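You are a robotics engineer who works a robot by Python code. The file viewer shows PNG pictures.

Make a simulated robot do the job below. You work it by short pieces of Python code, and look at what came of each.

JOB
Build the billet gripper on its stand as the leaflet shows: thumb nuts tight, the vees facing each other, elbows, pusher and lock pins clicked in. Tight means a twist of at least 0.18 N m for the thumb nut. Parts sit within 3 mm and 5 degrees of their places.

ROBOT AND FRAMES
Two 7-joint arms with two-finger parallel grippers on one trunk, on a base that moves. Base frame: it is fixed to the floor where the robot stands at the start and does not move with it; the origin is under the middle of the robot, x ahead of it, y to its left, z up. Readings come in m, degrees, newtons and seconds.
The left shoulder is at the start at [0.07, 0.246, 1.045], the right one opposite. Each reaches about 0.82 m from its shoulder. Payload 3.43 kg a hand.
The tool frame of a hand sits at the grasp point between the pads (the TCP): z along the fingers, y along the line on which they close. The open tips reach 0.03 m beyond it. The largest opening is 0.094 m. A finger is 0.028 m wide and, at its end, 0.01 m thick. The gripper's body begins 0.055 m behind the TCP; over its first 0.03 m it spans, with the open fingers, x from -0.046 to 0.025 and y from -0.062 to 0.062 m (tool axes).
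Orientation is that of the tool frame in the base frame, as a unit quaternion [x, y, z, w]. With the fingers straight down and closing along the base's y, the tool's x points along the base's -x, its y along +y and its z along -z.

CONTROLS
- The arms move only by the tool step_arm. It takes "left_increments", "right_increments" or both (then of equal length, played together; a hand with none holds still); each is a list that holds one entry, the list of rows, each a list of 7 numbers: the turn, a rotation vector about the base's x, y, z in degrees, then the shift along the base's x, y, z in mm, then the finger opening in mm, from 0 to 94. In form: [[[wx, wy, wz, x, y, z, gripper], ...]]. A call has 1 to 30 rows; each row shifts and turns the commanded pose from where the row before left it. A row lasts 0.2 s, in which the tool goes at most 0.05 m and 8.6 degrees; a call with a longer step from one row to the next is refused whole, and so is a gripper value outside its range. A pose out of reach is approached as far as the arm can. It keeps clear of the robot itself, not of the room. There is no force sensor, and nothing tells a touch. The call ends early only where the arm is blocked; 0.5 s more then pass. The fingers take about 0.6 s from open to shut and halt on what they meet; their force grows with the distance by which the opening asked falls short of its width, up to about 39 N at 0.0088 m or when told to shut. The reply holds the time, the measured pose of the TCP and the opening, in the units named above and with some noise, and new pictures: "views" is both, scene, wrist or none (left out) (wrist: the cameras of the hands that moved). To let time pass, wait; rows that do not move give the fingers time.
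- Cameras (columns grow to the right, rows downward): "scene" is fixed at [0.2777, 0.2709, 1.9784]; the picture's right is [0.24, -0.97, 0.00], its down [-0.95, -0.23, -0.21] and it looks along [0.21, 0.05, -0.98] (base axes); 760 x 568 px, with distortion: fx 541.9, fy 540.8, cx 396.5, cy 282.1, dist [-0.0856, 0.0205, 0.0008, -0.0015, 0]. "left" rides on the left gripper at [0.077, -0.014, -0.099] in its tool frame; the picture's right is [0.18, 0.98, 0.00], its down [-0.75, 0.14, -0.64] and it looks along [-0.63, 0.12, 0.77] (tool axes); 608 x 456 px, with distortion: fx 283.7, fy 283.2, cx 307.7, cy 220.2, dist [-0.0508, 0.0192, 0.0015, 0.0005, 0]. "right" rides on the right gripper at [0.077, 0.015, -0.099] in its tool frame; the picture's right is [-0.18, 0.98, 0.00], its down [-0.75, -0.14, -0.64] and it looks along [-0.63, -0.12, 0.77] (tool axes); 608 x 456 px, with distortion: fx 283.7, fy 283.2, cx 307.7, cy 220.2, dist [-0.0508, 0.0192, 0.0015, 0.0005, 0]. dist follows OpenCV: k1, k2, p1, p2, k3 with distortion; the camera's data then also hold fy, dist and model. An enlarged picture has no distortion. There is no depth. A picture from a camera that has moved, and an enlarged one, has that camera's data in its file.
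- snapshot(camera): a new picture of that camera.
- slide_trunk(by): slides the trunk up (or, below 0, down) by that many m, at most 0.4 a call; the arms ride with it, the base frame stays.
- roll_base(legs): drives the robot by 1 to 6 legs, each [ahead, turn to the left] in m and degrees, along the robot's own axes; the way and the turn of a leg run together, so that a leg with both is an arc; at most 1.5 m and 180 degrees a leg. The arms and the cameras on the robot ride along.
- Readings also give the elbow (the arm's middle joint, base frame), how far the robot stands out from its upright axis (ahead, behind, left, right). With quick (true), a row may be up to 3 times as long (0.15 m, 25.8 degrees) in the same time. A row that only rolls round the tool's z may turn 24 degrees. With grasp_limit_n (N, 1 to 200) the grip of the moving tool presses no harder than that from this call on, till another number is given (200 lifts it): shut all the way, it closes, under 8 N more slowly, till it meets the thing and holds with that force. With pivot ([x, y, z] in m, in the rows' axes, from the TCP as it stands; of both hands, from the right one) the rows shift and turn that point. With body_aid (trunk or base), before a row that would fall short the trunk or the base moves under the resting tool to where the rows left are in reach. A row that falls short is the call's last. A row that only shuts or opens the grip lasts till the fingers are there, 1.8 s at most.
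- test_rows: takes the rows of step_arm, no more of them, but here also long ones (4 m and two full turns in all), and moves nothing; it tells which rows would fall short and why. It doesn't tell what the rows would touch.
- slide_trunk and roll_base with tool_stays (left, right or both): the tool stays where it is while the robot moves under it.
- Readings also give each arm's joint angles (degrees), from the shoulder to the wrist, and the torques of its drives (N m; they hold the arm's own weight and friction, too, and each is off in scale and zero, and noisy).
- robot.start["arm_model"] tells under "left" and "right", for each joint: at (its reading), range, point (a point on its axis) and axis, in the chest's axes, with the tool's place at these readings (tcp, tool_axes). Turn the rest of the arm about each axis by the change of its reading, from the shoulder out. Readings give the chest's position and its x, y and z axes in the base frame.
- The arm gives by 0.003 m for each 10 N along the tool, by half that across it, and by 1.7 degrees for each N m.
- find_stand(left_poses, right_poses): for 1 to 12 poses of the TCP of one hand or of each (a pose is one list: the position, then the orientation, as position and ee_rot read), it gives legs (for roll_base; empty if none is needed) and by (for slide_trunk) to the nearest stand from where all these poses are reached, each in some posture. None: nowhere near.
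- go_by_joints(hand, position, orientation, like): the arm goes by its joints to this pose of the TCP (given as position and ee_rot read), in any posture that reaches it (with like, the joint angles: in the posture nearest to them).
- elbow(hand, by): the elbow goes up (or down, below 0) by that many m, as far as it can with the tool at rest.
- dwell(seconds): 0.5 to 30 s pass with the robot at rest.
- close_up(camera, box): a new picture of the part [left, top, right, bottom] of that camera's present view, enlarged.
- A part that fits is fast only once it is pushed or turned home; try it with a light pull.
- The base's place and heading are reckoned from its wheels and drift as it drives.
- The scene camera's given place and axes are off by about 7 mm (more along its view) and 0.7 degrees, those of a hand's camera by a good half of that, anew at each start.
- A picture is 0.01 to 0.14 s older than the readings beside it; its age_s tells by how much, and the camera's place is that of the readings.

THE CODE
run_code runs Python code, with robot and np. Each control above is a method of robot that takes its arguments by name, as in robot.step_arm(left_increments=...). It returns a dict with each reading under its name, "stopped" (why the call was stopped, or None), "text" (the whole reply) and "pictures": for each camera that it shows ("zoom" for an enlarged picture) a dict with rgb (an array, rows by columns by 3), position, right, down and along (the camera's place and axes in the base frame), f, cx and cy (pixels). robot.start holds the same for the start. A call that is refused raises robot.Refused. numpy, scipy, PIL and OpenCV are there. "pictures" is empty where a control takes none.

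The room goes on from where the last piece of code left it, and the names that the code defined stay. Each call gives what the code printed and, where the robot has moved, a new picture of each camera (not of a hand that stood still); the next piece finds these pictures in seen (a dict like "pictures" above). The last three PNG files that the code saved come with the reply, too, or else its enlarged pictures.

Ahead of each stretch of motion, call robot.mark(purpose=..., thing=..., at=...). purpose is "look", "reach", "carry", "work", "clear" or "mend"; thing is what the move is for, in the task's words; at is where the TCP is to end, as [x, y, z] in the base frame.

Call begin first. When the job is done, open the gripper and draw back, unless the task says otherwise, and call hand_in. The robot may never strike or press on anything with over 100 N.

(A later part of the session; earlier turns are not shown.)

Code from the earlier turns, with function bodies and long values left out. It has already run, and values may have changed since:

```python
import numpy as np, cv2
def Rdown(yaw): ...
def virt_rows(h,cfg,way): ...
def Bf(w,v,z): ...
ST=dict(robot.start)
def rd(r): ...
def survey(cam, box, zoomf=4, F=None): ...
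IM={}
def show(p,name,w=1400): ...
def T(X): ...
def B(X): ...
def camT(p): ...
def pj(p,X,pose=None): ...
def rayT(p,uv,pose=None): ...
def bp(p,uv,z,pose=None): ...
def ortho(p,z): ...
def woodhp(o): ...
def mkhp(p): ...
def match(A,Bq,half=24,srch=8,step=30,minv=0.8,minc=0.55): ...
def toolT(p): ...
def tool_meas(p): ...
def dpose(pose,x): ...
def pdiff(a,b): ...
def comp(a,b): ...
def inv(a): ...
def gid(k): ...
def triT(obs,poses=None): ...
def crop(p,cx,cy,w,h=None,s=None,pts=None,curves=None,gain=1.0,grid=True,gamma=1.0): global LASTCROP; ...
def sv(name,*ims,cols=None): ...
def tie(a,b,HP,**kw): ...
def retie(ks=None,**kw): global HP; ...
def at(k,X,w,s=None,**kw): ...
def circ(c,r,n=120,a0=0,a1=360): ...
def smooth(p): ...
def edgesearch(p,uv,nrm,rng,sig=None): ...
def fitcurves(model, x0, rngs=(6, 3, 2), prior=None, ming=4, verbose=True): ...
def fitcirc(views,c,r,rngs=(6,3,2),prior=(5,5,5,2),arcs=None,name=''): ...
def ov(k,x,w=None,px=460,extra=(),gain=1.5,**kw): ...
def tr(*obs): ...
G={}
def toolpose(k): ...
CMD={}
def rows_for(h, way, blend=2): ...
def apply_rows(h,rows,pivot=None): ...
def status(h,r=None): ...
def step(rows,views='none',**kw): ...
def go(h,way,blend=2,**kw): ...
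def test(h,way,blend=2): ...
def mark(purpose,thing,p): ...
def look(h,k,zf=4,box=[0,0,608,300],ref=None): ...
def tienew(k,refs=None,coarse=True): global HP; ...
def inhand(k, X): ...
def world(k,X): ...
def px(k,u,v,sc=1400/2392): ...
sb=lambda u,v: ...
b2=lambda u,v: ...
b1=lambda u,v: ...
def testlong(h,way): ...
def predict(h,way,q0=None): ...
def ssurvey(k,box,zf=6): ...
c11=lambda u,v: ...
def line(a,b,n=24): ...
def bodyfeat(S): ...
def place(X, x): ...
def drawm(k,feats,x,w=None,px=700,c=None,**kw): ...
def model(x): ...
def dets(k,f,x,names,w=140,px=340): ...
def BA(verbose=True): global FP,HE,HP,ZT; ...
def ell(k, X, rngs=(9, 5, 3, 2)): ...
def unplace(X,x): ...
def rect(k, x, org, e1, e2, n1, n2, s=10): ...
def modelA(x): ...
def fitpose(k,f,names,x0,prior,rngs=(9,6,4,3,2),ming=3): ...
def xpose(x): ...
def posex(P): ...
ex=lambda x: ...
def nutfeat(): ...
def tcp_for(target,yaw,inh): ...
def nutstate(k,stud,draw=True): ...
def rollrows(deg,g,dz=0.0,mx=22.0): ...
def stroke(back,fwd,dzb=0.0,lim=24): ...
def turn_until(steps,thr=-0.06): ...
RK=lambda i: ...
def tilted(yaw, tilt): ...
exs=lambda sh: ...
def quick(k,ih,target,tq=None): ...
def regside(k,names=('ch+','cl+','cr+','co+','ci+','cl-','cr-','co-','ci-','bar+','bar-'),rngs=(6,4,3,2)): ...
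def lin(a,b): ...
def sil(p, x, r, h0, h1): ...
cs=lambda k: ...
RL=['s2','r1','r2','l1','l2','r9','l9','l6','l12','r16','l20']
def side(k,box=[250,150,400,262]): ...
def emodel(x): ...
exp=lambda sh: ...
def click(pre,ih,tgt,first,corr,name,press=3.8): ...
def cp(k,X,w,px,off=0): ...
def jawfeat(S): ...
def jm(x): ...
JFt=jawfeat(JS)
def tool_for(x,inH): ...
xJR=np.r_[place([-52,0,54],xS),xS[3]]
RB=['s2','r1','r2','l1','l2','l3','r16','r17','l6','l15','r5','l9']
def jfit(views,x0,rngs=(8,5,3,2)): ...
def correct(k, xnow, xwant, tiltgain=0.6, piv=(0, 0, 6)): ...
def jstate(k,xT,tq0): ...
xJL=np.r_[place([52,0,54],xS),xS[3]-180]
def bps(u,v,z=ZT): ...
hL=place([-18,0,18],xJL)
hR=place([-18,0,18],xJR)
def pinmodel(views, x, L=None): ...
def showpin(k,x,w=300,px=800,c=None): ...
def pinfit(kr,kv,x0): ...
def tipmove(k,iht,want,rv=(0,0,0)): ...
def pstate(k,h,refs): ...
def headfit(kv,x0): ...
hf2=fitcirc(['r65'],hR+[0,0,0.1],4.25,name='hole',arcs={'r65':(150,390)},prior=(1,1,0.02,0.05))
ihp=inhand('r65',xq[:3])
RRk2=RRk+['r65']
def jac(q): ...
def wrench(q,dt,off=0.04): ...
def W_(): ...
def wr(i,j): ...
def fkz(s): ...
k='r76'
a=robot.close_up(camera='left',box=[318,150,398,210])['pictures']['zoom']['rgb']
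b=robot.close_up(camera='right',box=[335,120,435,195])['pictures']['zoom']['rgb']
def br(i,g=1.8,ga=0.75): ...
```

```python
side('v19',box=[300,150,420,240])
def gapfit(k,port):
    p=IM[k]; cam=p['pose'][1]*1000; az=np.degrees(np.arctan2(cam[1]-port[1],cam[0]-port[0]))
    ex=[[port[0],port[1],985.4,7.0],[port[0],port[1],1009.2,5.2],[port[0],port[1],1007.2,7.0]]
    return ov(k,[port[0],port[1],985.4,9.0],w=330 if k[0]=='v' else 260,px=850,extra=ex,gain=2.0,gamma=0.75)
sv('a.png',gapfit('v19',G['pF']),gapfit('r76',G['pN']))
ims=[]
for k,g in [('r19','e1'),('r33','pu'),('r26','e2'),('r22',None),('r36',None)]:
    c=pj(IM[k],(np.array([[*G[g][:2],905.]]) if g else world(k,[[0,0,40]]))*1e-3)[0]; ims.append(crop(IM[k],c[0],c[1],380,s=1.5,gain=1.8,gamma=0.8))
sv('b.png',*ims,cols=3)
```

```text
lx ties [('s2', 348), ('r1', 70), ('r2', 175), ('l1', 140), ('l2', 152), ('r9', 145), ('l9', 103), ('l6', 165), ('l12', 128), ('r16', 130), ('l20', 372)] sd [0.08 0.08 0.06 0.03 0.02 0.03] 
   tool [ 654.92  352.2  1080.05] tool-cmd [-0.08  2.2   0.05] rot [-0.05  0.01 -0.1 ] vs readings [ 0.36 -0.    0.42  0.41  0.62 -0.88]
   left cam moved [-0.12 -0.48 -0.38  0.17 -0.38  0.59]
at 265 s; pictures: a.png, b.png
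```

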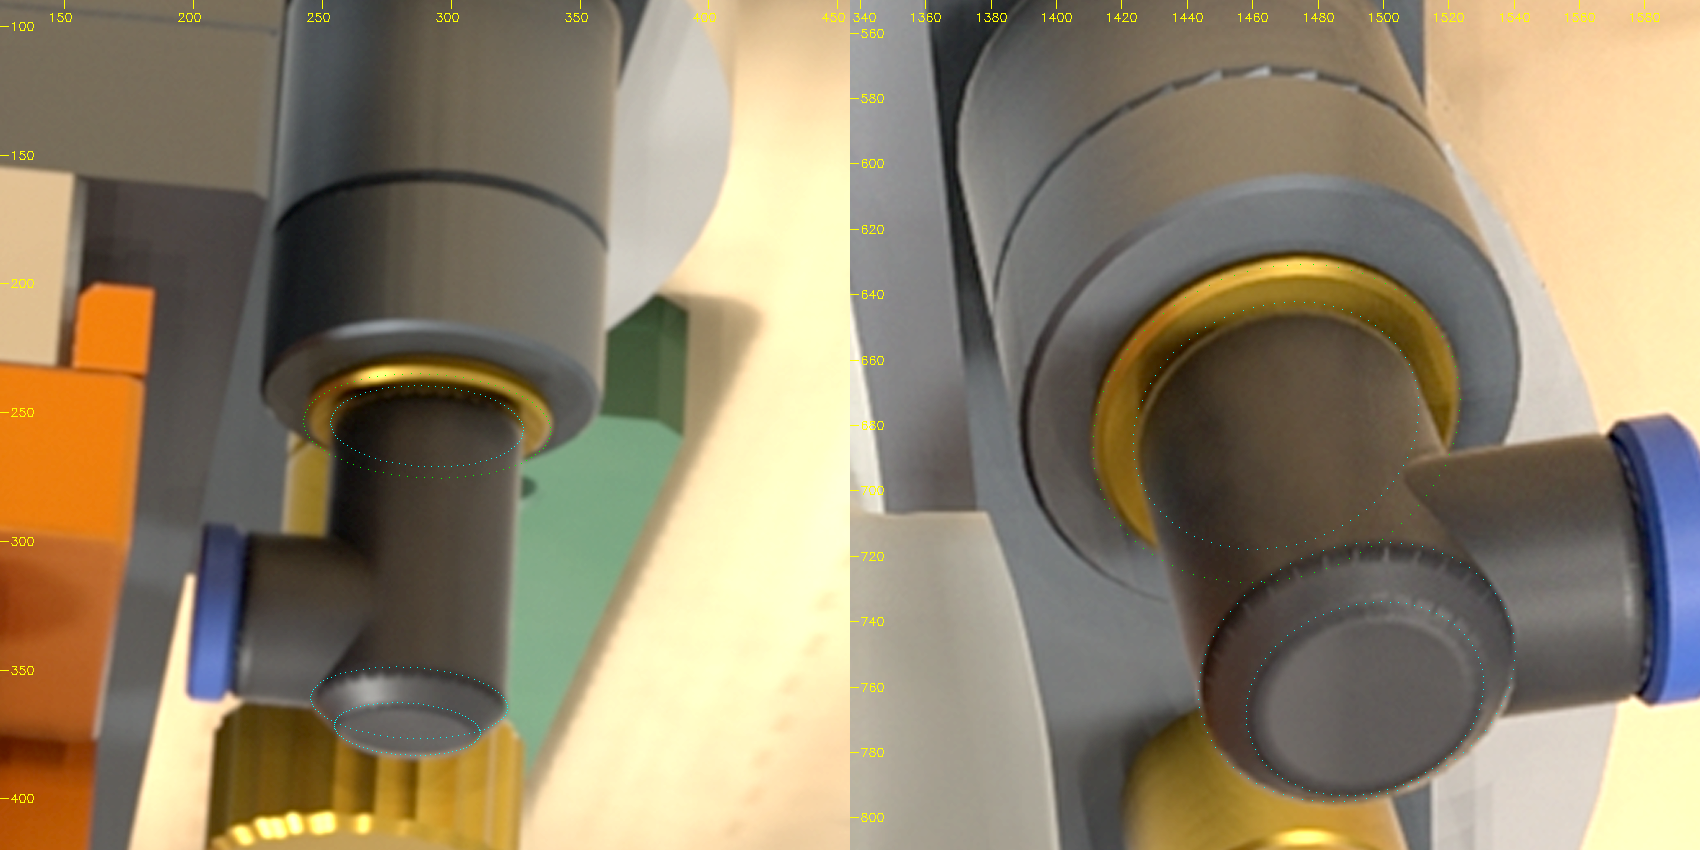

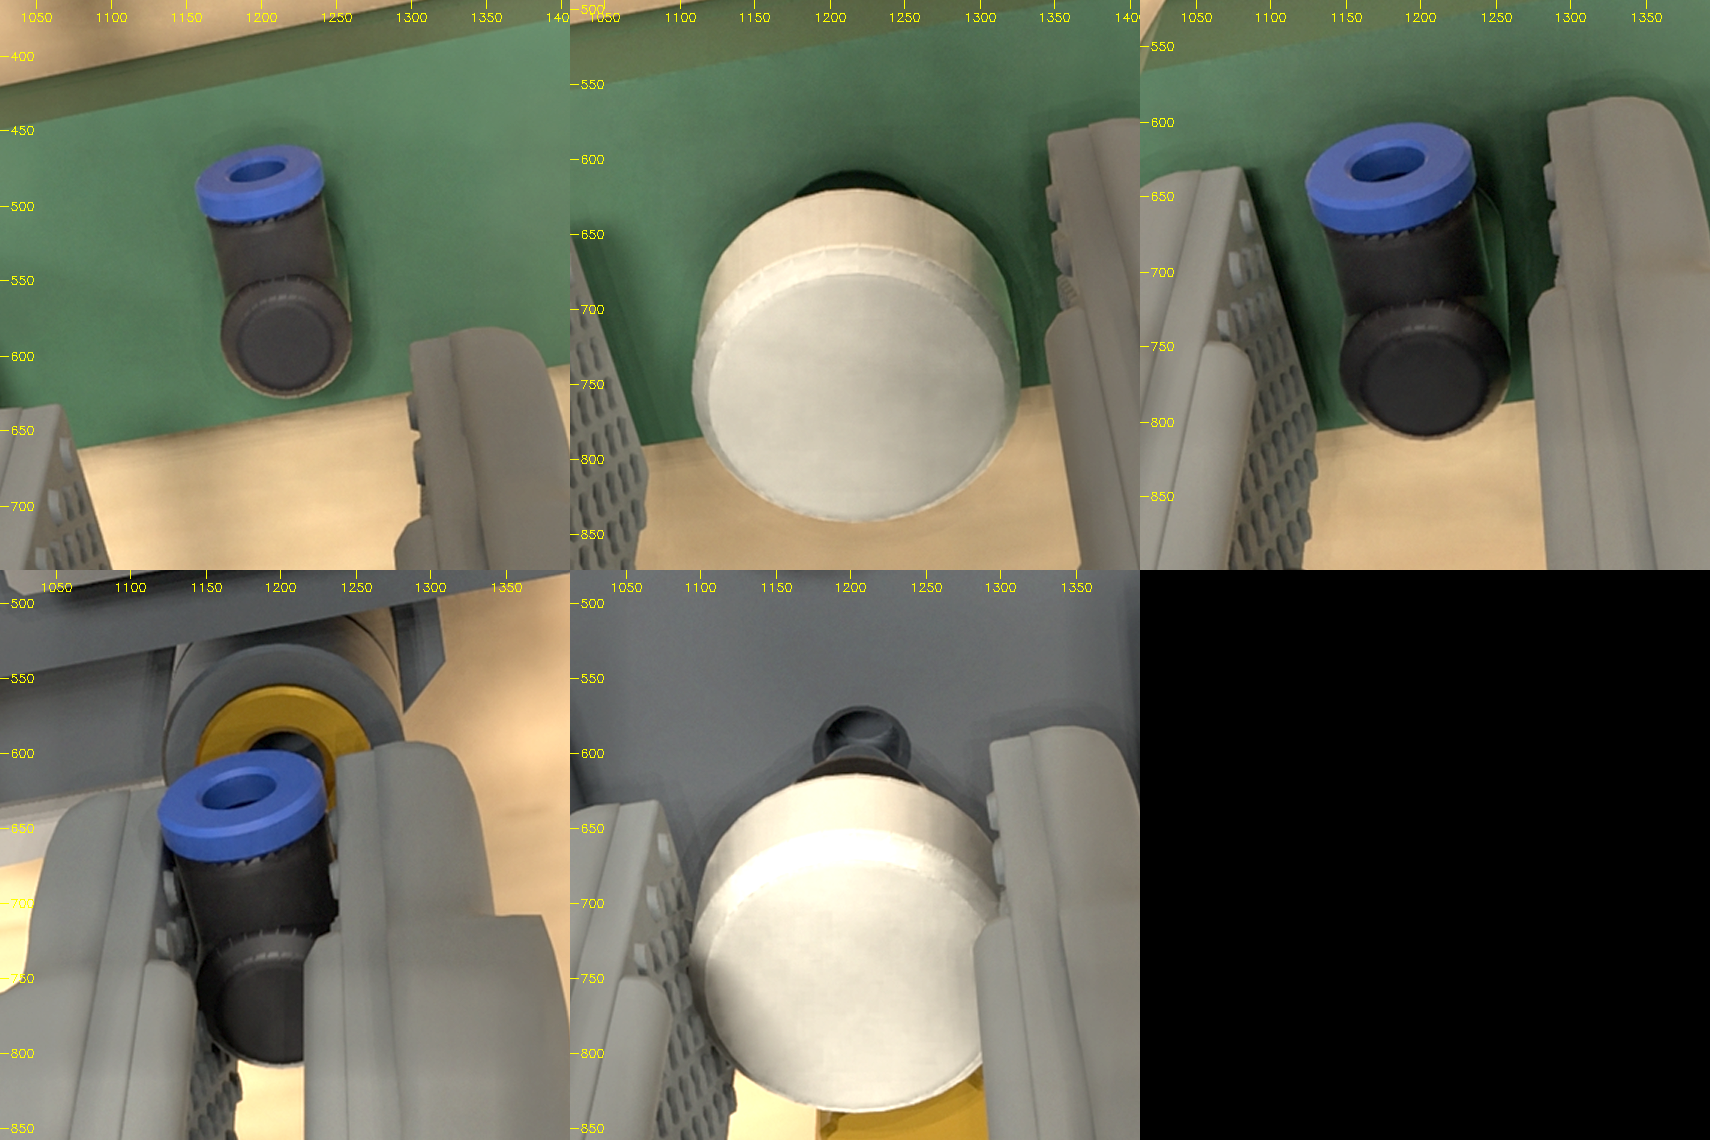

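```python
mark('work','second lock pin',[CMD['right']['p'][0],CMD['right']['p'][1],1044.4])
go('right',[dict(d=[0,0,1035.0-CMD['right']['p'][2]],v=28),dict(t=0.4),dict(d=[0,0,1046.0-1035.0],v=36)],blend=0)
pstate('r77',hf2[:3],RRk2); k='r77'; print(W_(), ST['right_position'][2])
sv('a.png',showpin(k,np.r_[world(k,ihp),0,0.3,21.8],260))
```

```text
right t 266.9 cmd [ 650.3   62.8 1046. ] read-cmd [ 0.1  0.2 -1.8] rot [-0.15  0.14  0.09] gap 13.5 q [ 112.   21.   78.   90.  -37. -104.   23.] tq [19.27, 0.89, 10.54, -5.22, -0.46, 0.18, 0.1] chest 1.1464 
r77 ties [('s2', 285), ('r1', 66), ('r2', 133), ('l1', 62), ('l2', 83), ('l3', 10), ('r16', 148), ('r17', 161), ('l6', 87), ('l15', 86), ('r5', 46), ('l9', 27), ('r40', 220), ('r43', 215), ('r47', 140), ('r65', 291)] sd [0.11 0.1  0.05 0.04 0.03 0.02] 
   tool [ 649.74   62.71 1044.47] tool-cmd [-0.58 -0.1  -1.53] rot [-0.17  0.1   0.08] vs readings [-0.45  1.06 -1.23  0.32 -0.31 -0.03]
   tip [ -0.2    0.09 -21.84] head [-0.06  0.19 -0.04] [ 1.61 -0.11  1.78 -1.21 -0.29  0.15 -0.1 ]
(array([2.3, 0.2, 4.2]), array([-0.07, -0.02,  0.05])) 1.0442
at 267 s; pictures: scene, a.png
```

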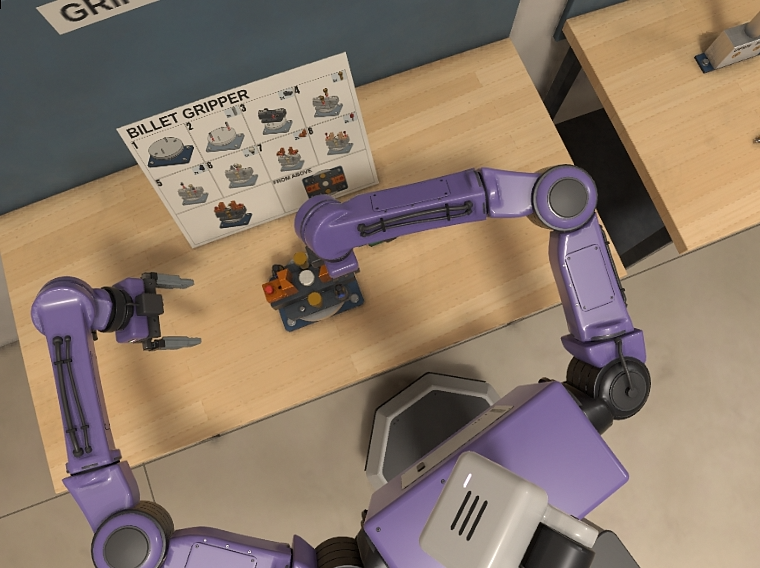

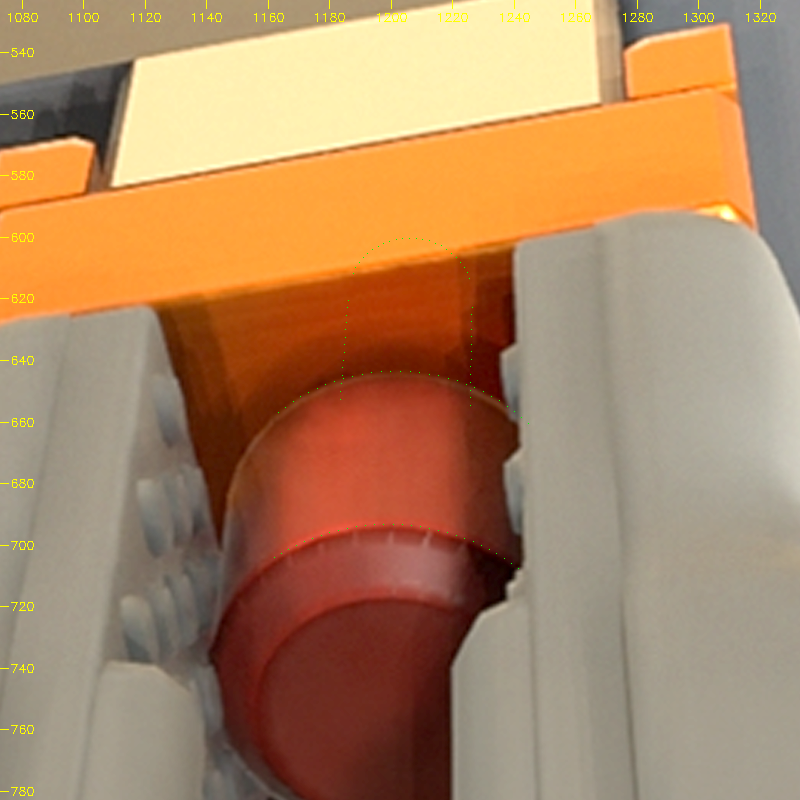

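```python
endp=np.array([590,-120,1150.])
mark('clear','second lock pin',endp)
step({'right':[[0,0,0,0,0,0,30]]})
rr=rows_for('right',[dict(d=[0,-4,50],v=140),dict(p=endp,g=94,v=220)])
rl=rows_for('left',[dict(d=[-30,60,40],t=0.2*(len(rr)-1))])
print(len(rr),len(rl))
step({'right':rr,'left':rl})
a=robot.close_up(camera='scene',box=[250,238,380,336])['pictures']['zoom']['rgb']
b=robot.close_up(camera='left',box=[250,120,430,255])['pictures']['zoom']['rgb']
sv('a.png',br(a,1.5),br(b[::-1,::-1],1.3))
```

```text
right t 267.7 cmd [ 650.3   62.8 1046. ] read-cmd [-0.6 -0.1  0.4] rot [ 0.16  0.04 -0.  ] gap 30.6 q [ 113.   21.   78.   90.  -37. -104.   23.] tq [17.75, 0.65, 8.88, -4.23, -0.04, -0.1, 0.2] chest 1.1468 
9 10
right t 270.0 cmd [ 590. -120. 1150.] read-cmd [ 2.8 -1.5  1.6] rot [0.01 0.09 0.1 ] gap 94.0 q [ 134.   55.   76.  116.  -16. -123.   28.] tq [12.1, -3.28, 7.57, -5.26, -0.05, -0.1, 0.21] chest 1.1447 
left t 270.0 cmd [ 625.  410. 1120.] read-cmd [-0.5  1.   1.1] rot [-0.09  0.01 -0.12] gap 93.1 q [ 115.   49.   72.   63.    3. -130.  -48.] tq [16.71, -3.02, 6.09, -2.78, 0.8, 0.17, 0.19] chest 1.1447
at 270 s; pictures: scene, right, left, a.png
```

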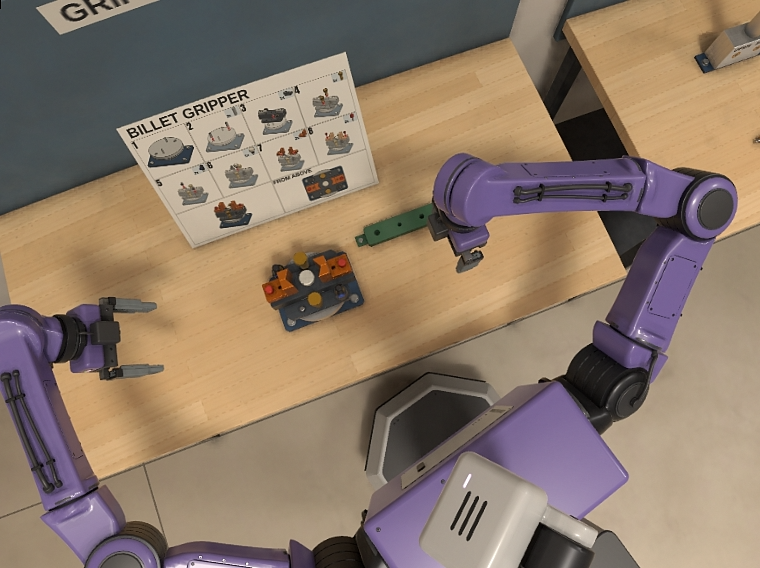

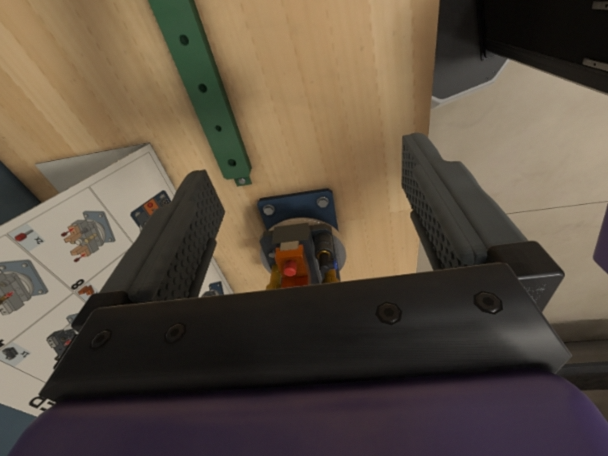

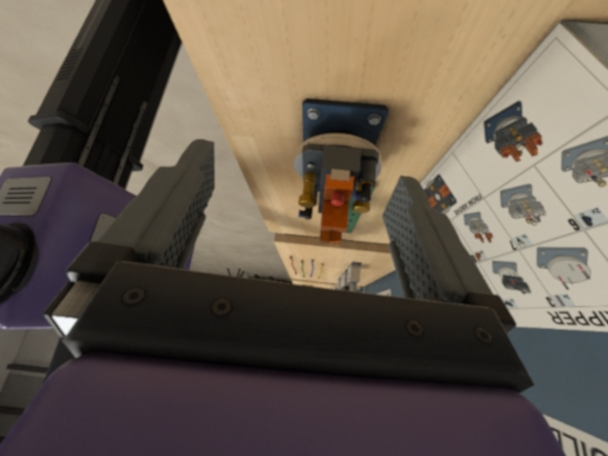

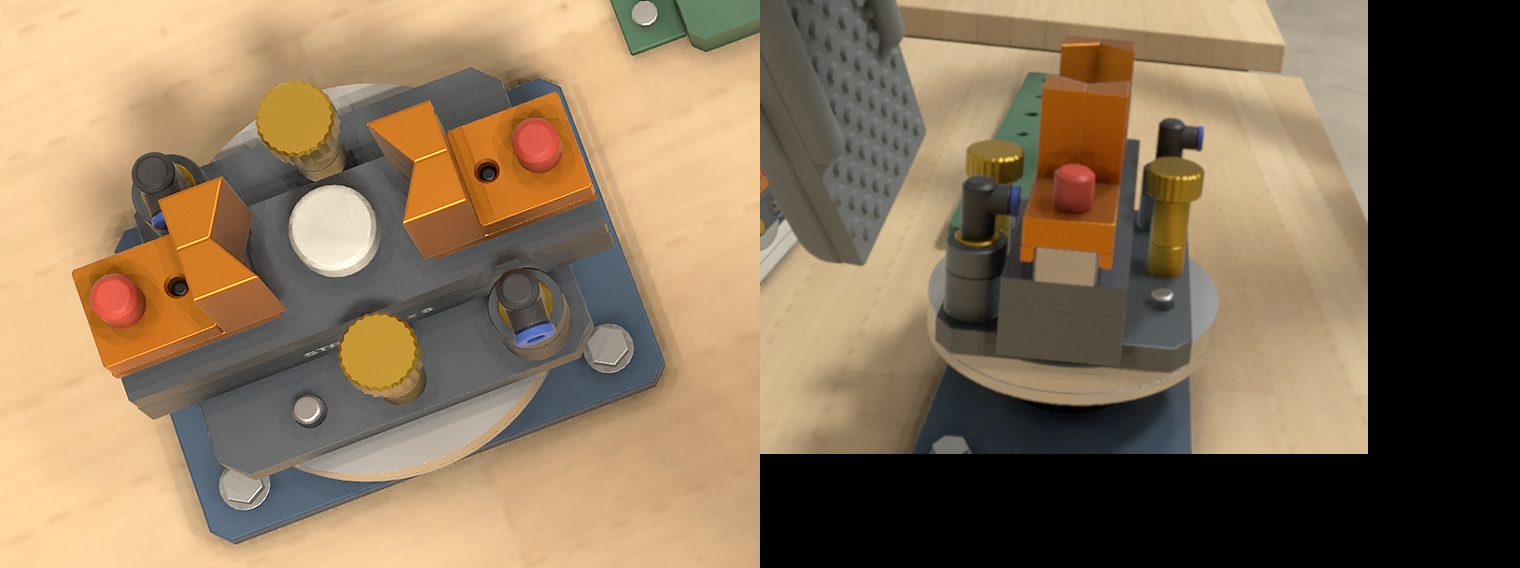

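```python
a=robot.close_up(camera='scene',box=[290,155,362,209])['pictures']['zoom']['rgb']
b=robot.close_up(camera='scene',box=[198,188,270,242])['pictures']['zoom']['rgb']
c=robot.close_up(camera='right',box=[245,215,355,297])['pictures']['zoom']['rgb']
d=robot.close_up(camera='left',box=[285,160,387,236])['pictures']['zoom']['rgb']
sv('a.png',br(a,1.6),br(b,1.6),br(c[::-1,::-1],1.3),br(d[::-1,::-1],1.3),cols=2)
look('right','r78'); tienew('r78',refs=RB+['r40','r65','r52'])
look('left','l21'); tienew('l21',refs=RL)
sv('b.png',ov('r78',[*(hR+[0,0,15.1]),5.5],w=160,px=700,extra=[[*(hR+[0,0,13.2]),7.5],[*(hR+[0,0,0.7]),7.5]]),ov('l21',[*(hL+[0,0,15.1]),5.5],w=160,px=700,extra=[[*(hL+[0,0,13.2]),7.5],[*(hL+[0,0,0.7]),7.5]]))
```

```text
r78 ties [('s2', 594), ('r1', 349), ('r2', 463), ('l1', 40), ('l2', 84), ('r16', 115), ('r17', 118), ('l6', 146), ('l15', 103), ('r5', 217), ('l9', 193), ('r40', 161), ('r65', 210), ('r52', 184)] sd [0.07 0.07 0.04 0.03 0.03 0.03] 
   tool [ 592.04 -120.65 1150.63] tool-cmd [ 2.04 -0.65  0.63] rot [0.16 0.11 0.15] vs readings [ 1.04  0.33  0.34  0.2   0.37 -0.37]
l21 ties [('s2', 654), ('r1', 245), ('r2', 379), ('l1', 217), ('l2', 247), ('r9', 213), ('l9', 234), ('l6', 227), ('l12', 165), ('r16', 147), ('l20', 611)] sd [0.04 0.06 0.03 0.02 0.02 0.02] 
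   tool [ 625.81  410.81 1121.04] tool-cmd [0.81 0.81 1.04] rot [-0.12  0.   -0.08] vs readings [-0.37  0.39  0.95  0.2   0.24 -0.45]
at 270 s; pictures: a.png, b.png
```

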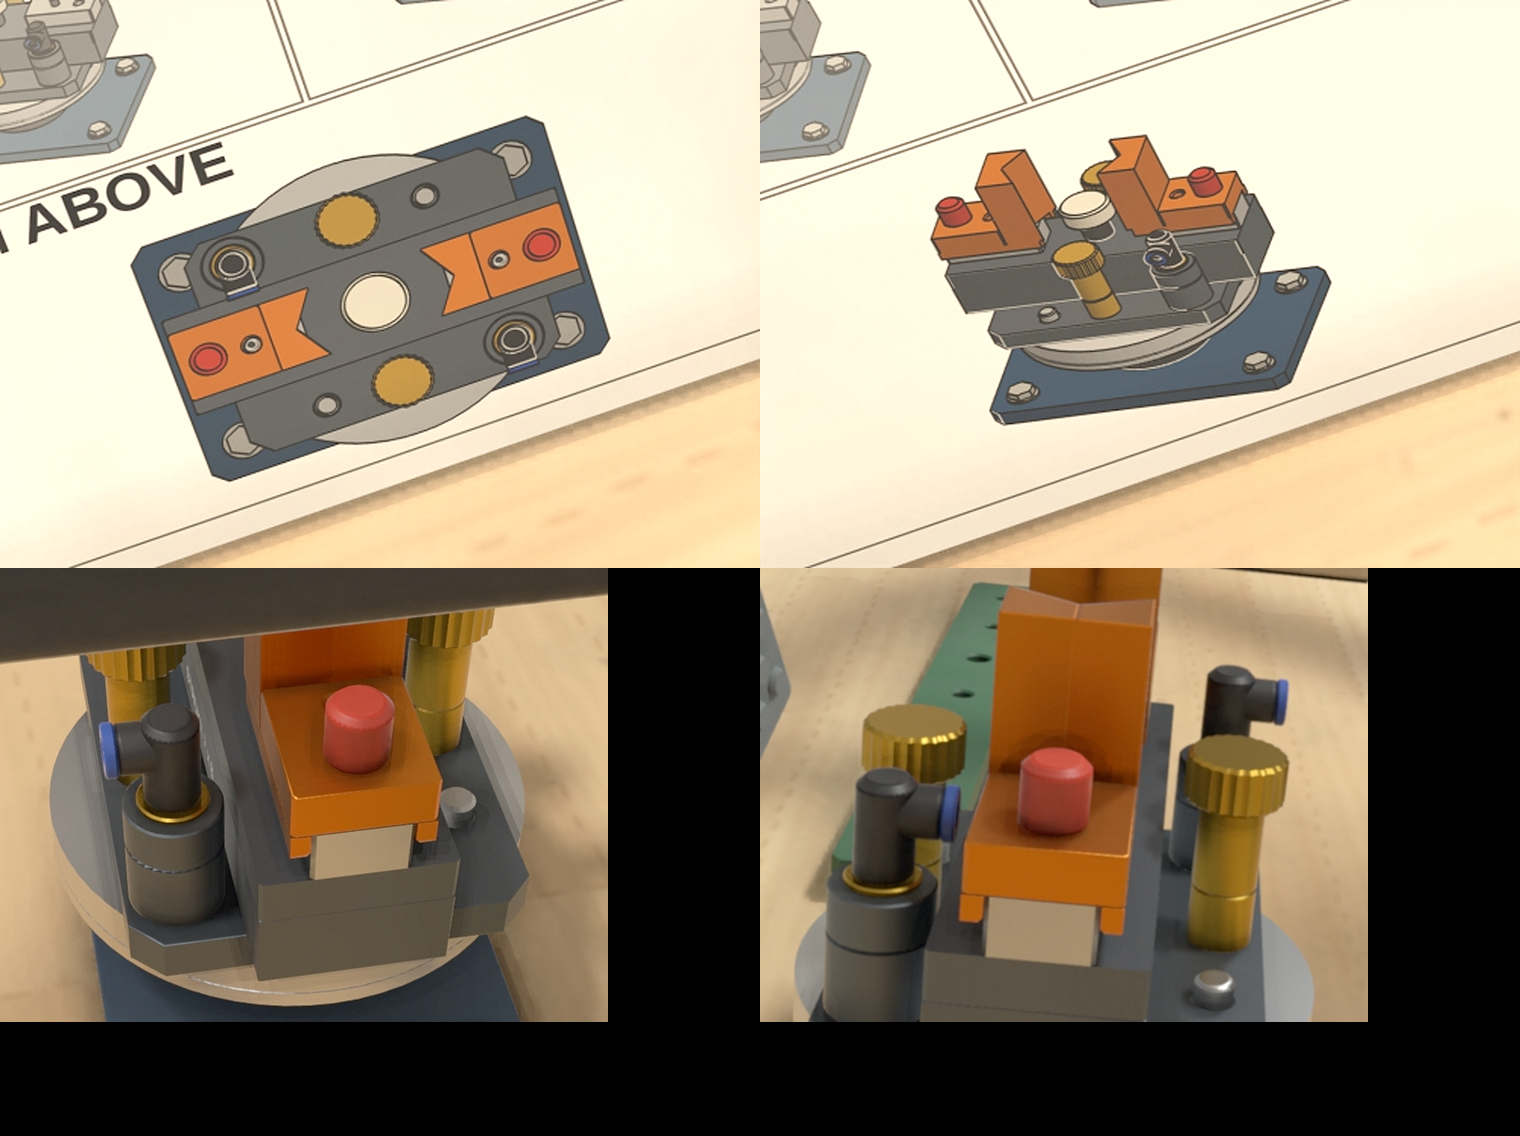

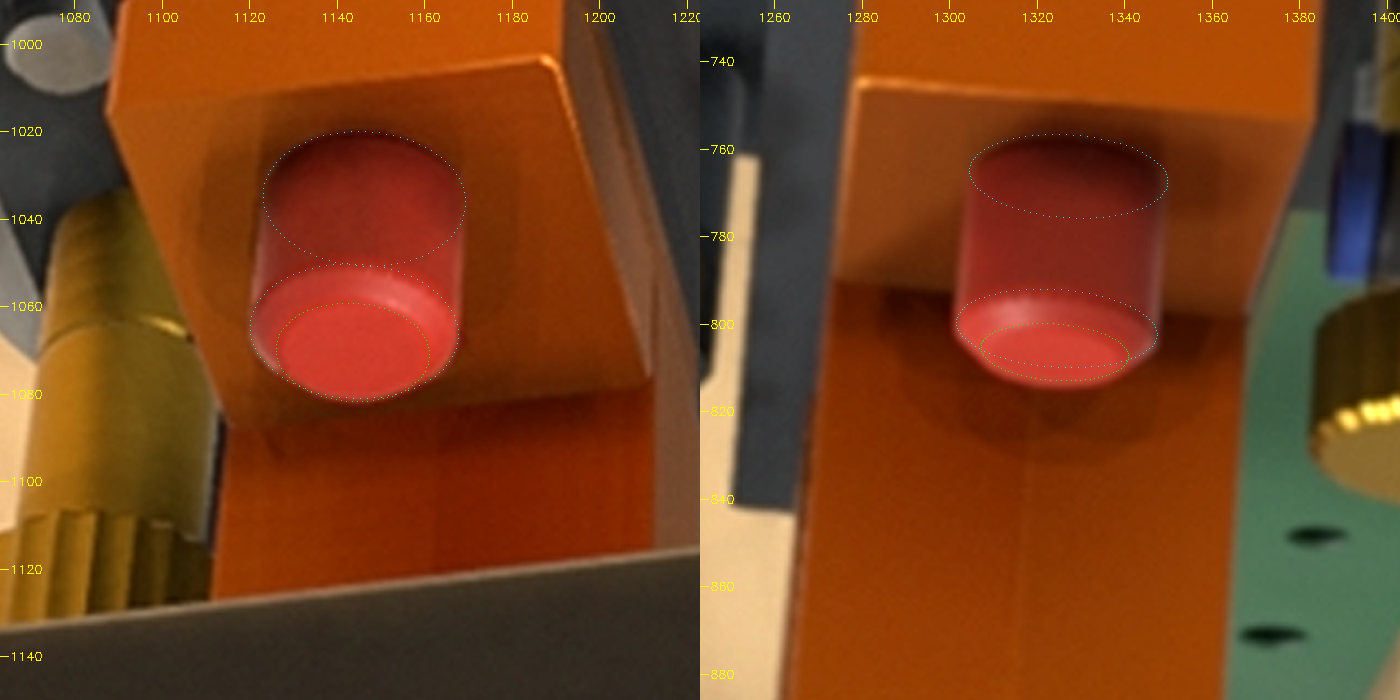

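```python
def pinheight(k,xJ):
    p=IM[k]
    xj=fitcurves(lambda x:[(p,None,place(JFt[n],np.r_[x[0],xJ[1],x[1],xJ[3]])*1e-3) for n in ['fe','feb','fL','fR','fvL','fvR']],[xJ[0],xJ[2]],rngs=(4,3,2),prior=[1,1],ming=2)
    h=place([-18,0,18],np.r_[xj[0],xJ[1],xj[1],xJ[3]])
    cam=p['pose'][1]*1000; az=np.degrees(np.arctan2(cam[1]-h[1],cam[0]-h[0]))
    x=fitcurves(lambda x:[(p,None,circ([x[0],h[1],x[1]-1.9],7.5,30,az-50,az+50)*1e-3),(p,None,circ([x[0],h[1],x[1]],5.5,30,az-60,az+60)*1e-3),(p,None,circ([x[0],h[1],x[1]],5.5,30,az+130,az+230)*1e-3)],[h[0],h[2]+15.1],rngs=(4,3,2),prior=[.5,1],ming=1)
    print(k,'jaw top',h[2].round(2),'head top over jaw',(x[1]-h[2]).round(2))
IM['w1']=survey('left',[300,165,380,235],6); IM['w1'].update(pose=IM['l21']['pose'],notie=True)
IM['w2']=survey('right',[260,230,330,290],6); IM['w2'].update(pose=IM['r78']['pose'],notie=True)
for k,xJ in [('l21',xJL),('w1',xJL),('v18',xJL),('r78',xJR),('w2',xJR)]: pinheight(k,xJ)
sv('a.png',ov('w1',[*(hL+[0,0,15.1]),5.5],w=260,px=750,gain=1.6),ov('w2',[*(hR+[0,0,15.1]),5.5],w=260,px=750,gain=1.6))
```

```text
fit [650.91 993.3 ] n 90 med 0.31 inl 0.74
   fit [ 651.1  1027.09] n 92 med 0.19 inl 0.91
l21 jaw top 1011.3 head top over jaw 15.78
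   fit [651.1  993.36] n 90 med 0.18 inl 0.84
   fit [ 651.19 1027.08] n 92 med 0.61 inl 0.57
w1 jaw top 1011.36 head top over jaw 15.72
   fit [651.13 993.33] n 60 med 0.31 inl 0.8
   fit [ 651.28 1026.64] n 92 med 0.55 inl 0.73
v18 jaw top 1011.33 head top over jaw 15.31
   fit [650.16 992.97] n 90 med 0.31 inl 0.73
   fit [ 649.74 1026.54] n 92 med 0.37 inl 0.78
r78 jaw top 1010.97 head top over jaw 15.57
   fit [650.12 993.03] n 90 med 0.3 inl 0.78
   fit [ 649.78 1026.55] n 92 med 0.56 inl 0.68
w2 jaw top 1011.03 head top over jaw 15.51
at 270 s; pictures: a.png
```

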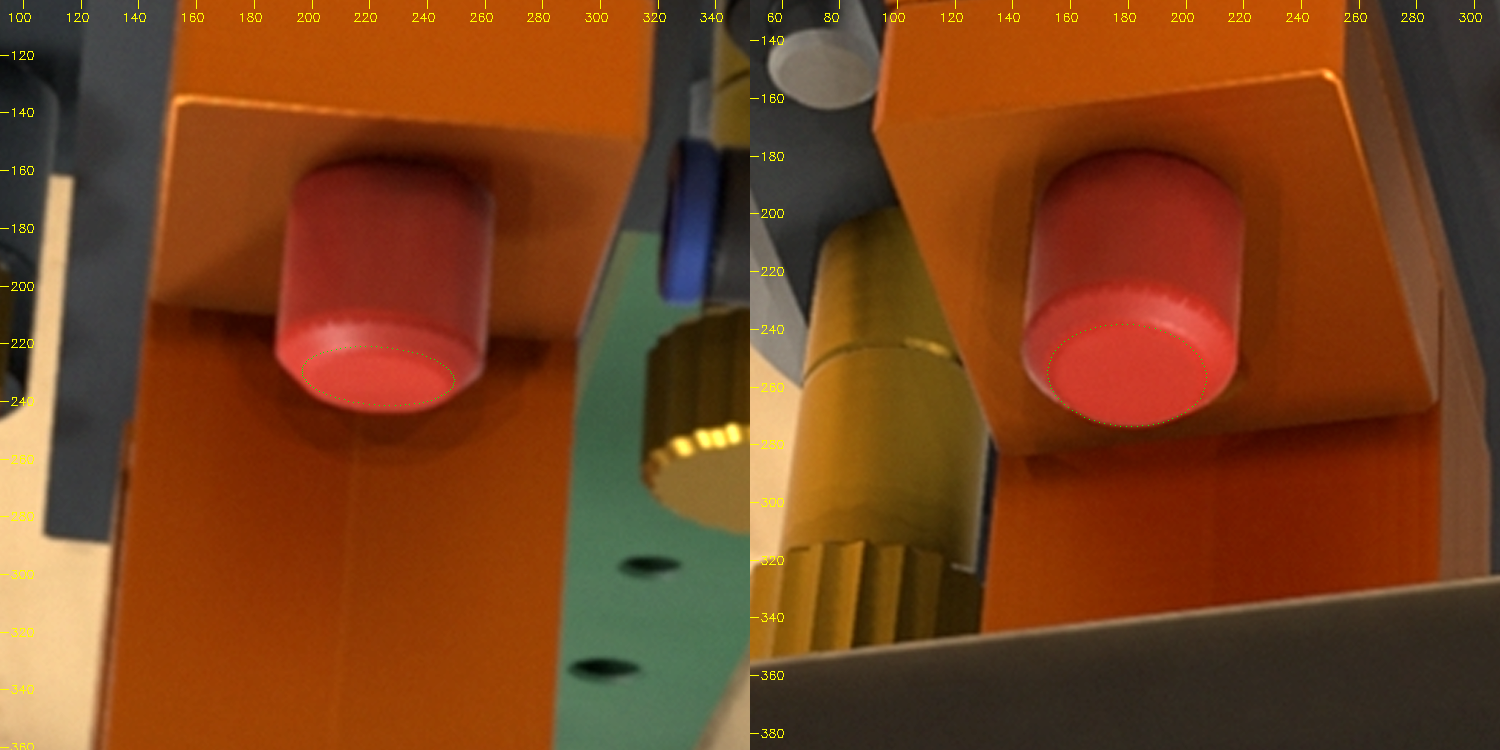

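```python
for k in ['v17','v18','lx','v19']:
    try: pinheight(k,xJL)
    except Exception as e: print(k,e)
def rect(k,px=14,W=(636,667),Z=(996,1032),V=202.2):
    # resample onto the vertical plane through the pin
    w=np.arange(W[0],W[1],1/px); z=np.arange(Z[1],Z[0],-1/px); Wg,Zg=np.meshgrid(w,z)
    X=np.stack([Wg.ravel(),np.full(Wg.size,V),Zg.ravel()],1)*1e-3; uv=pj(IM[k],X).reshape(*Wg.shape,2).astype(np.float32)
    im=cv2.remap(IM[k]['rgb'],uv[...,0],uv[...,1],cv2.INTER_CUBIC); im=br(im,2.2 if k in('v17','v18') else 1.3)
    for zz in range(1000,1032,2): im[int((Z[1]-zz)*px),::6]=(0,255,0)
    return im
sv('a.png',*[rect(k,Z=(996,1034)) for k in ['v17','v18','lx','w1']],cols=4)
```

```text
fit [651.12 993.31] n 60 med 0.23 inl 0.73
   fit [ 651.22 1026.66] n 92 med 0.38 inl 0.77
v17 jaw top 1011.31 head top over jaw 15.36
   fit [651.13 993.33] n 60 med 0.31 inl 0.8
   fit [ 651.28 1026.64] n 92 med 0.55 inl 0.73
v18 jaw top 1011.33 head top over jaw 15.31
   fit [651.15 993.26] n 90 med 0.18 inl 0.86
   fit [ 651.22 1027.05] n 92 med 0.3 inl 0.9
lx jaw top 1011.26 head top over jaw 15.78
   fit [651.17 993.34] n 60 med 0.12 inl 0.9
   fit [ 650.97 1027.03] n 90 med 0.63 inl 0.57
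v19 jaw top 1011.34 head top over jaw 15.69
at 270 s; pictures: a.png
```

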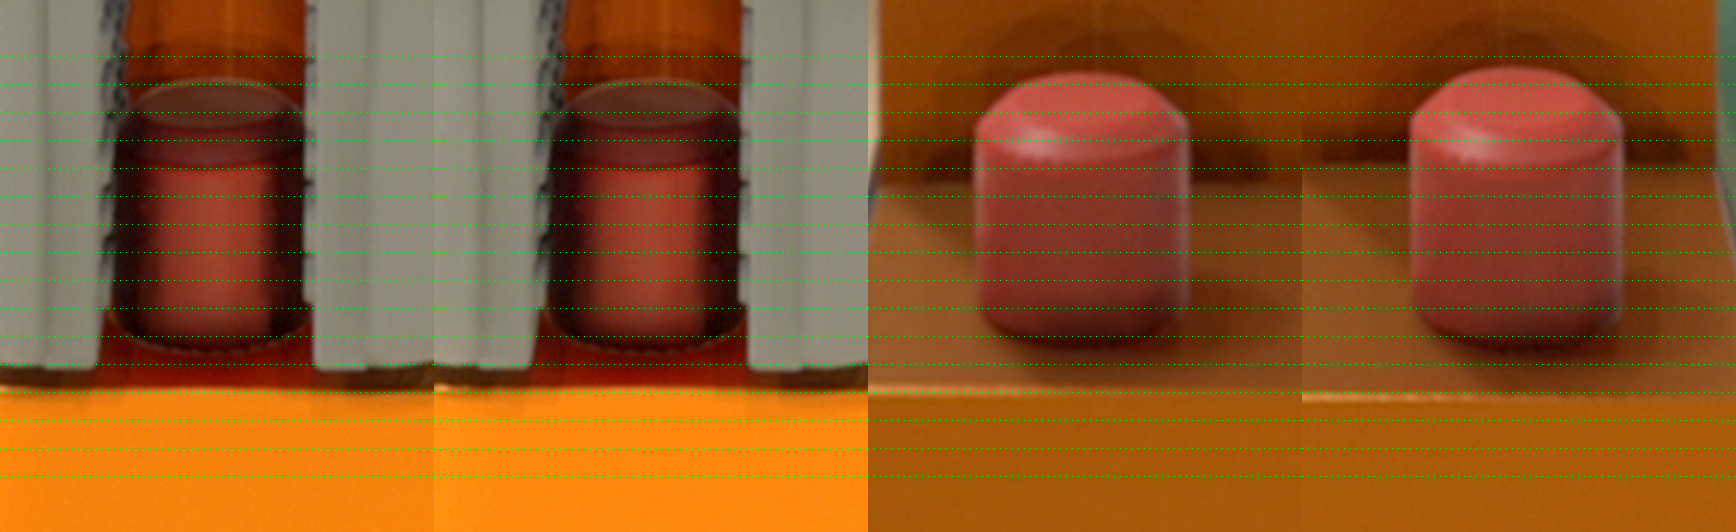

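```python
tp=np.array([hL[0],hL[1]+0.5,1056.6])
mark('mend','left lock pin',tp)
way=[dict(p=[635,90,1115],g=10,v=230),dict(p=[tp[0],tp[1]-8,1100],g=0,v=200),dict(p=tp+[0,0,28],v=110),dict(p=tp+[0,0,5],v=70),dict(p=tp+[0,0,-7.5],v=22)]
go('right',way)
tq_free=np.array([17.8,3.5,6.55,-4.25,-0.14,0.05,0.14])
print(wrench(ST['right_joint angles'],np.array(ST['right_joint torques'])-tq_free))
look('left','l22'); tienew('l22',refs=RL+['l21'])
IM['w3']=survey('left',[300,165,380,235],6); IM['w3'].update(pose=IM['l22']['pose'],notie=True)
sv('a.png',rect('w1',Z=(996,1040)),rect('w3',Z=(996,1040)))
```

```text
right t 273.2 cmd [ 651.3  202.7 1049.1] read-cmd [-2.8 -0.8  7. ] rot [ 0.48 -0.31 -0.  ] gap 0.1 q [ 110.   -9.   77.   54.  -30. -107.   19.] tq [9.85, 1.29, 1.84, -2.65, -0.22, -0.14, 0.11] chest 1.1466 
(array([  1.1,  -1. , -16.9]), array([0.05, 0.26, 0.03]))
l22 ties [('s2', 655), ('r1', 242), ('r2', 381), ('l1', 207), ('l2', 240), ('r9', 211), ('l9', 227), ('l6', 230), ('l12', 168), ('r16', 147), ('l20', 604), ('l21', 778)] sd [0.03 0.05 0.03 0.02 0.02 0.02] 
   tool [ 624.22  410.92 1121.76] tool-cmd [-0.78  0.92  1.76] rot [-0.05 -0.07 -0.09] vs readings [-0.2   0.89  0.18  0.39  0.99 -0.4 ]
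at 273 s; pictures: scene, right, a.png
```

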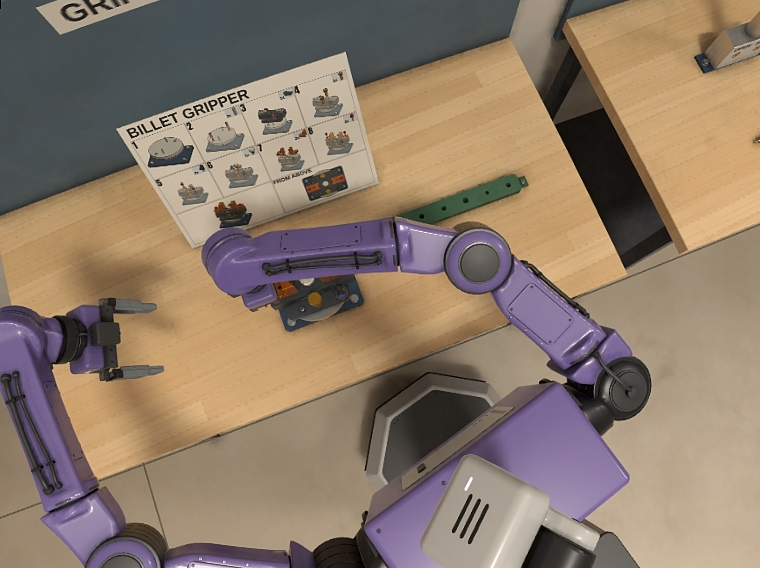

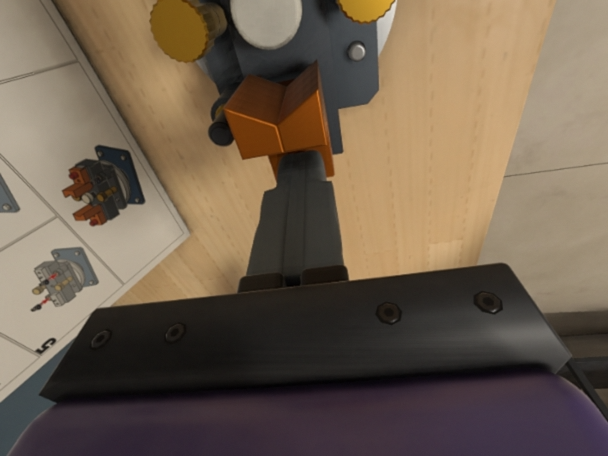

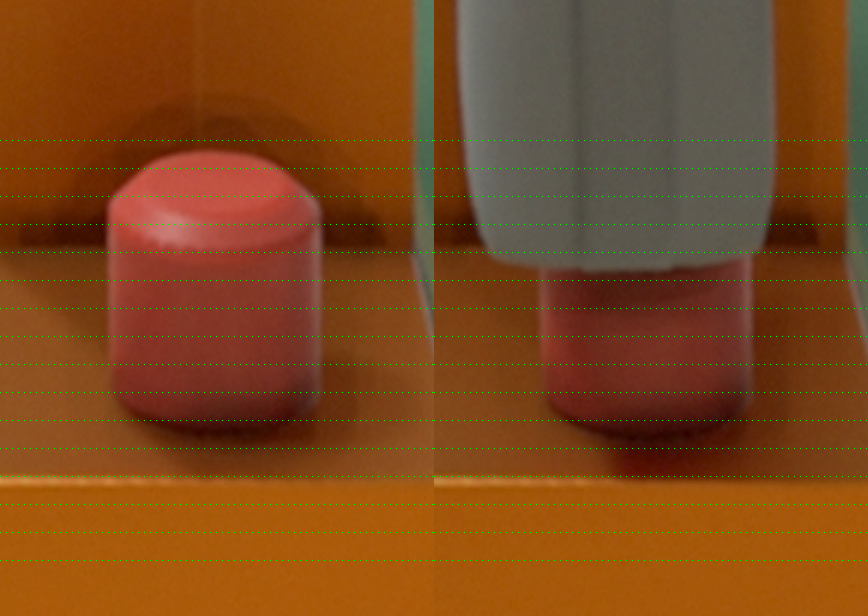

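```python
endp=np.array([590,-80,1150.])
mark('clear','left lock pin',endp)
go('right',[dict(d=[0,0,52],v=120),dict(p=endp,g=94,v=220)])
look('left','l23'); tienew('l23',refs=RL+['l21'])
IM['w4']=survey('left',[300,165,380,235],6); IM['w4'].update(pose=IM['l23']['pose'],notie=True)
look('right','r79'); tienew('r79',refs=RB+['r40','r65','r52','r78'])
for k,xJ in [('l23',xJL),('w4',xJL),('r79',xJR)]: pinheight(k,xJ)
a=robot.close_up(camera='scene',box=[250,238,380,336])['pictures']['zoom']['rgb']
sv('a.png',rect('w1',Z=(996,1036)),rect('w4',Z=(996,1036)),br(a,1.5))
```

```text
right t 275.9 cmd [ 590.  -80. 1150.] read-cmd [-2.8  1.4  0.4] rot [ 0.16  0.04 -0.  ] gap 94.1 q [ 132.   47.   78.  114.  -17. -119.   30.] tq [12.93, -2.28, 7.64, -5.44, -0.04, -0.09, 0.2] chest 1.1455 
l23 ties [('s2', 645), ('r1', 244), ('r2', 372), ('l1', 207), ('l2', 232), ('r9', 199), ('l9', 218), ('l6', 227), ('l12', 169), ('r16', 147), ('l20', 609), ('l21', 753)] sd [0.03 0.05 0.03 0.02 0.02 0.02] 
   tool [ 625.92  411.24 1120.85] tool-cmd [0.92 1.24 0.85] rot [-0.08  0.04 -0.09] vs readings [-0.3   0.37 -1.18  0.42  0.18 -0.54]
r79 ties [('s2', 556), ('r1', 303), ('r2', 408), ('l1', 50), ('l2', 89), ('l3', 11), ('r16', 107), ('r17', 110), ('l6', 152), ('l15', 126), ('r5', 197), ('l9', 171), ('r40', 166), ('r65', 229), ('r52', 185), ('r78', 536)] sd [0.06 0.07 0.03 0.03 0.03 0.03] 
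   tool [ 587.43  -78.36 1149.83] tool-cmd [-2.57  1.64 -0.17] rot [ 0.3   0.05 -0.04] vs readings [ 1.69  0.57 -0.5   0.07  0.34 -0.12]
   fit [650.91 993.33] n 90 med 0.26 inl 0.76
   fit [ 651.17 1026.68] n 92 med 0.24 inl 0.9
l23 jaw top 1011.33 head top over jaw 15.36
   fit [651.09 993.36] n 90 med 0.17 inl 0.8
   fit [ 651.14 1026.66] n 92 med 0.43 inl 0.63
w4 jaw top 1011.36 head top over jaw 15.3
   fit [650.19 992.93] n 90 med 0.26 inl 0.73
   fit [ 649.66 1026.64] n 92 med 0.49 inl 0.66
r79 jaw top 1010.93 head top over jaw 15.71
at 276 s; pictures: scene, right
```

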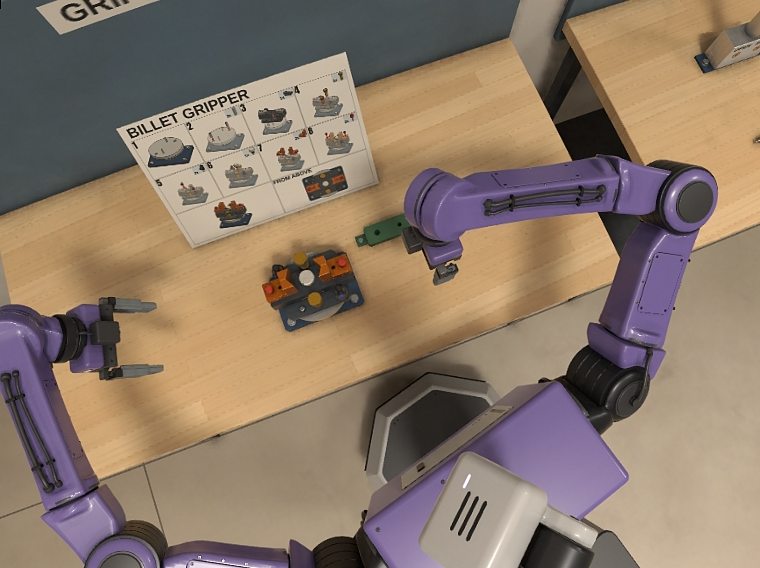

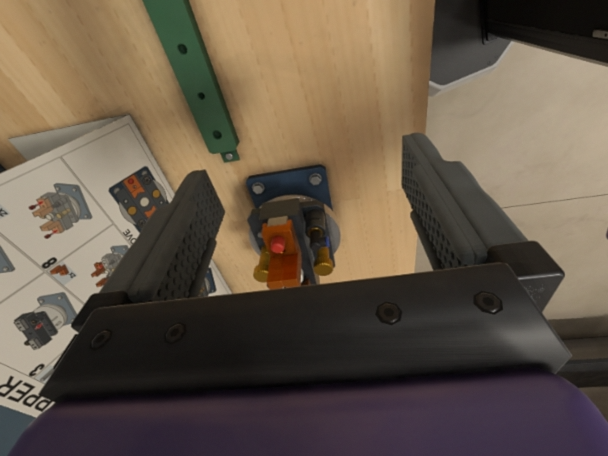

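```python
tz=lambda k:toolpose(k)[1][2]*1000
print('home tops by hand: far elbow',(G['e1'][2]+tz('r24')-tz('r21')).round(2),'near elbow',(G['e2'][2]+tz('r31')-tz('r27')).round(2),'pusher ring',(G['pu'][2]+tz('r37b')-tz('r35')).round(2),'pins shoulder',(G['p1'][2]+tz('r61')-tz('r53')).round(2),(G['p2'][2]+tz('r74')-tz('r64')).round(2))
ssurvey('s12',[255,235,380,330])
def two(name,views,c,r,arcs=None):
    return fitcirc(views,c,r,rngs=(5,3,2),prior=(1,1,1,0.3),name=name,arcs=arcs)
e=two('far elbow top',['s12','l23','lx','r54'],[*G['pF'][:2],1009.2],5.2)
e=two('far elbow top',['s12','v19','v13'],[*G['pF'][:2],1009.2],5.2)
e=two('near elbow top',['s12','r79','r77','r65','l23'],[*G['pN'][:2],1009.2],5.2)
e=two('right pin top',['s12','r79','r78'],[*hR[:2],1026.5],5.5)
e=two('left pin top',['s12','l23','w4'],[*hL[:2],1026.5],5.5)
e=two('pusher ring',['s12','r51','r49','r61'],[*G['ctr'][:2],1011.5],14.1)
sv('a.png',ov('s12',[*hR[:2],1026.5,5.5],w=160,px=600),ov('r51',e,w=330,px=600),ov('r79',[*hR[:2],1026.5,5.5],w=160,px=600))
```

```text
home tops by hand: far elbow 1008.63 near elbow 1008.23 pusher ring 1011.84 pins shoulder 1024.62 1024.32
far elbow top   fit [ 690.08  179.76 1009.78    4.98] n 228 med 0.3 inl 0.7
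far elbow top   fit [ 689.76  180.81 1009.84    5.49] n 165 med 0.48 inl 0.59
near elbow top   fit [ 611.1    84.88 1009.31    4.88] n 292 med 0.37 inl 0.69
right pin top   fit [ 650.11   61.05 1027.17    5.93] n 145 med 0.56 inl 0.59
left pin top   fit [ 651.28  203.21 1026.79    5.92] n 159 med 0.39 inl 0.65
pusher ring   fit [ 650.56  132.16 1012.05   13.97] n 217 med 0.19 inl 0.95
at 276 s; pictures: a.png
```

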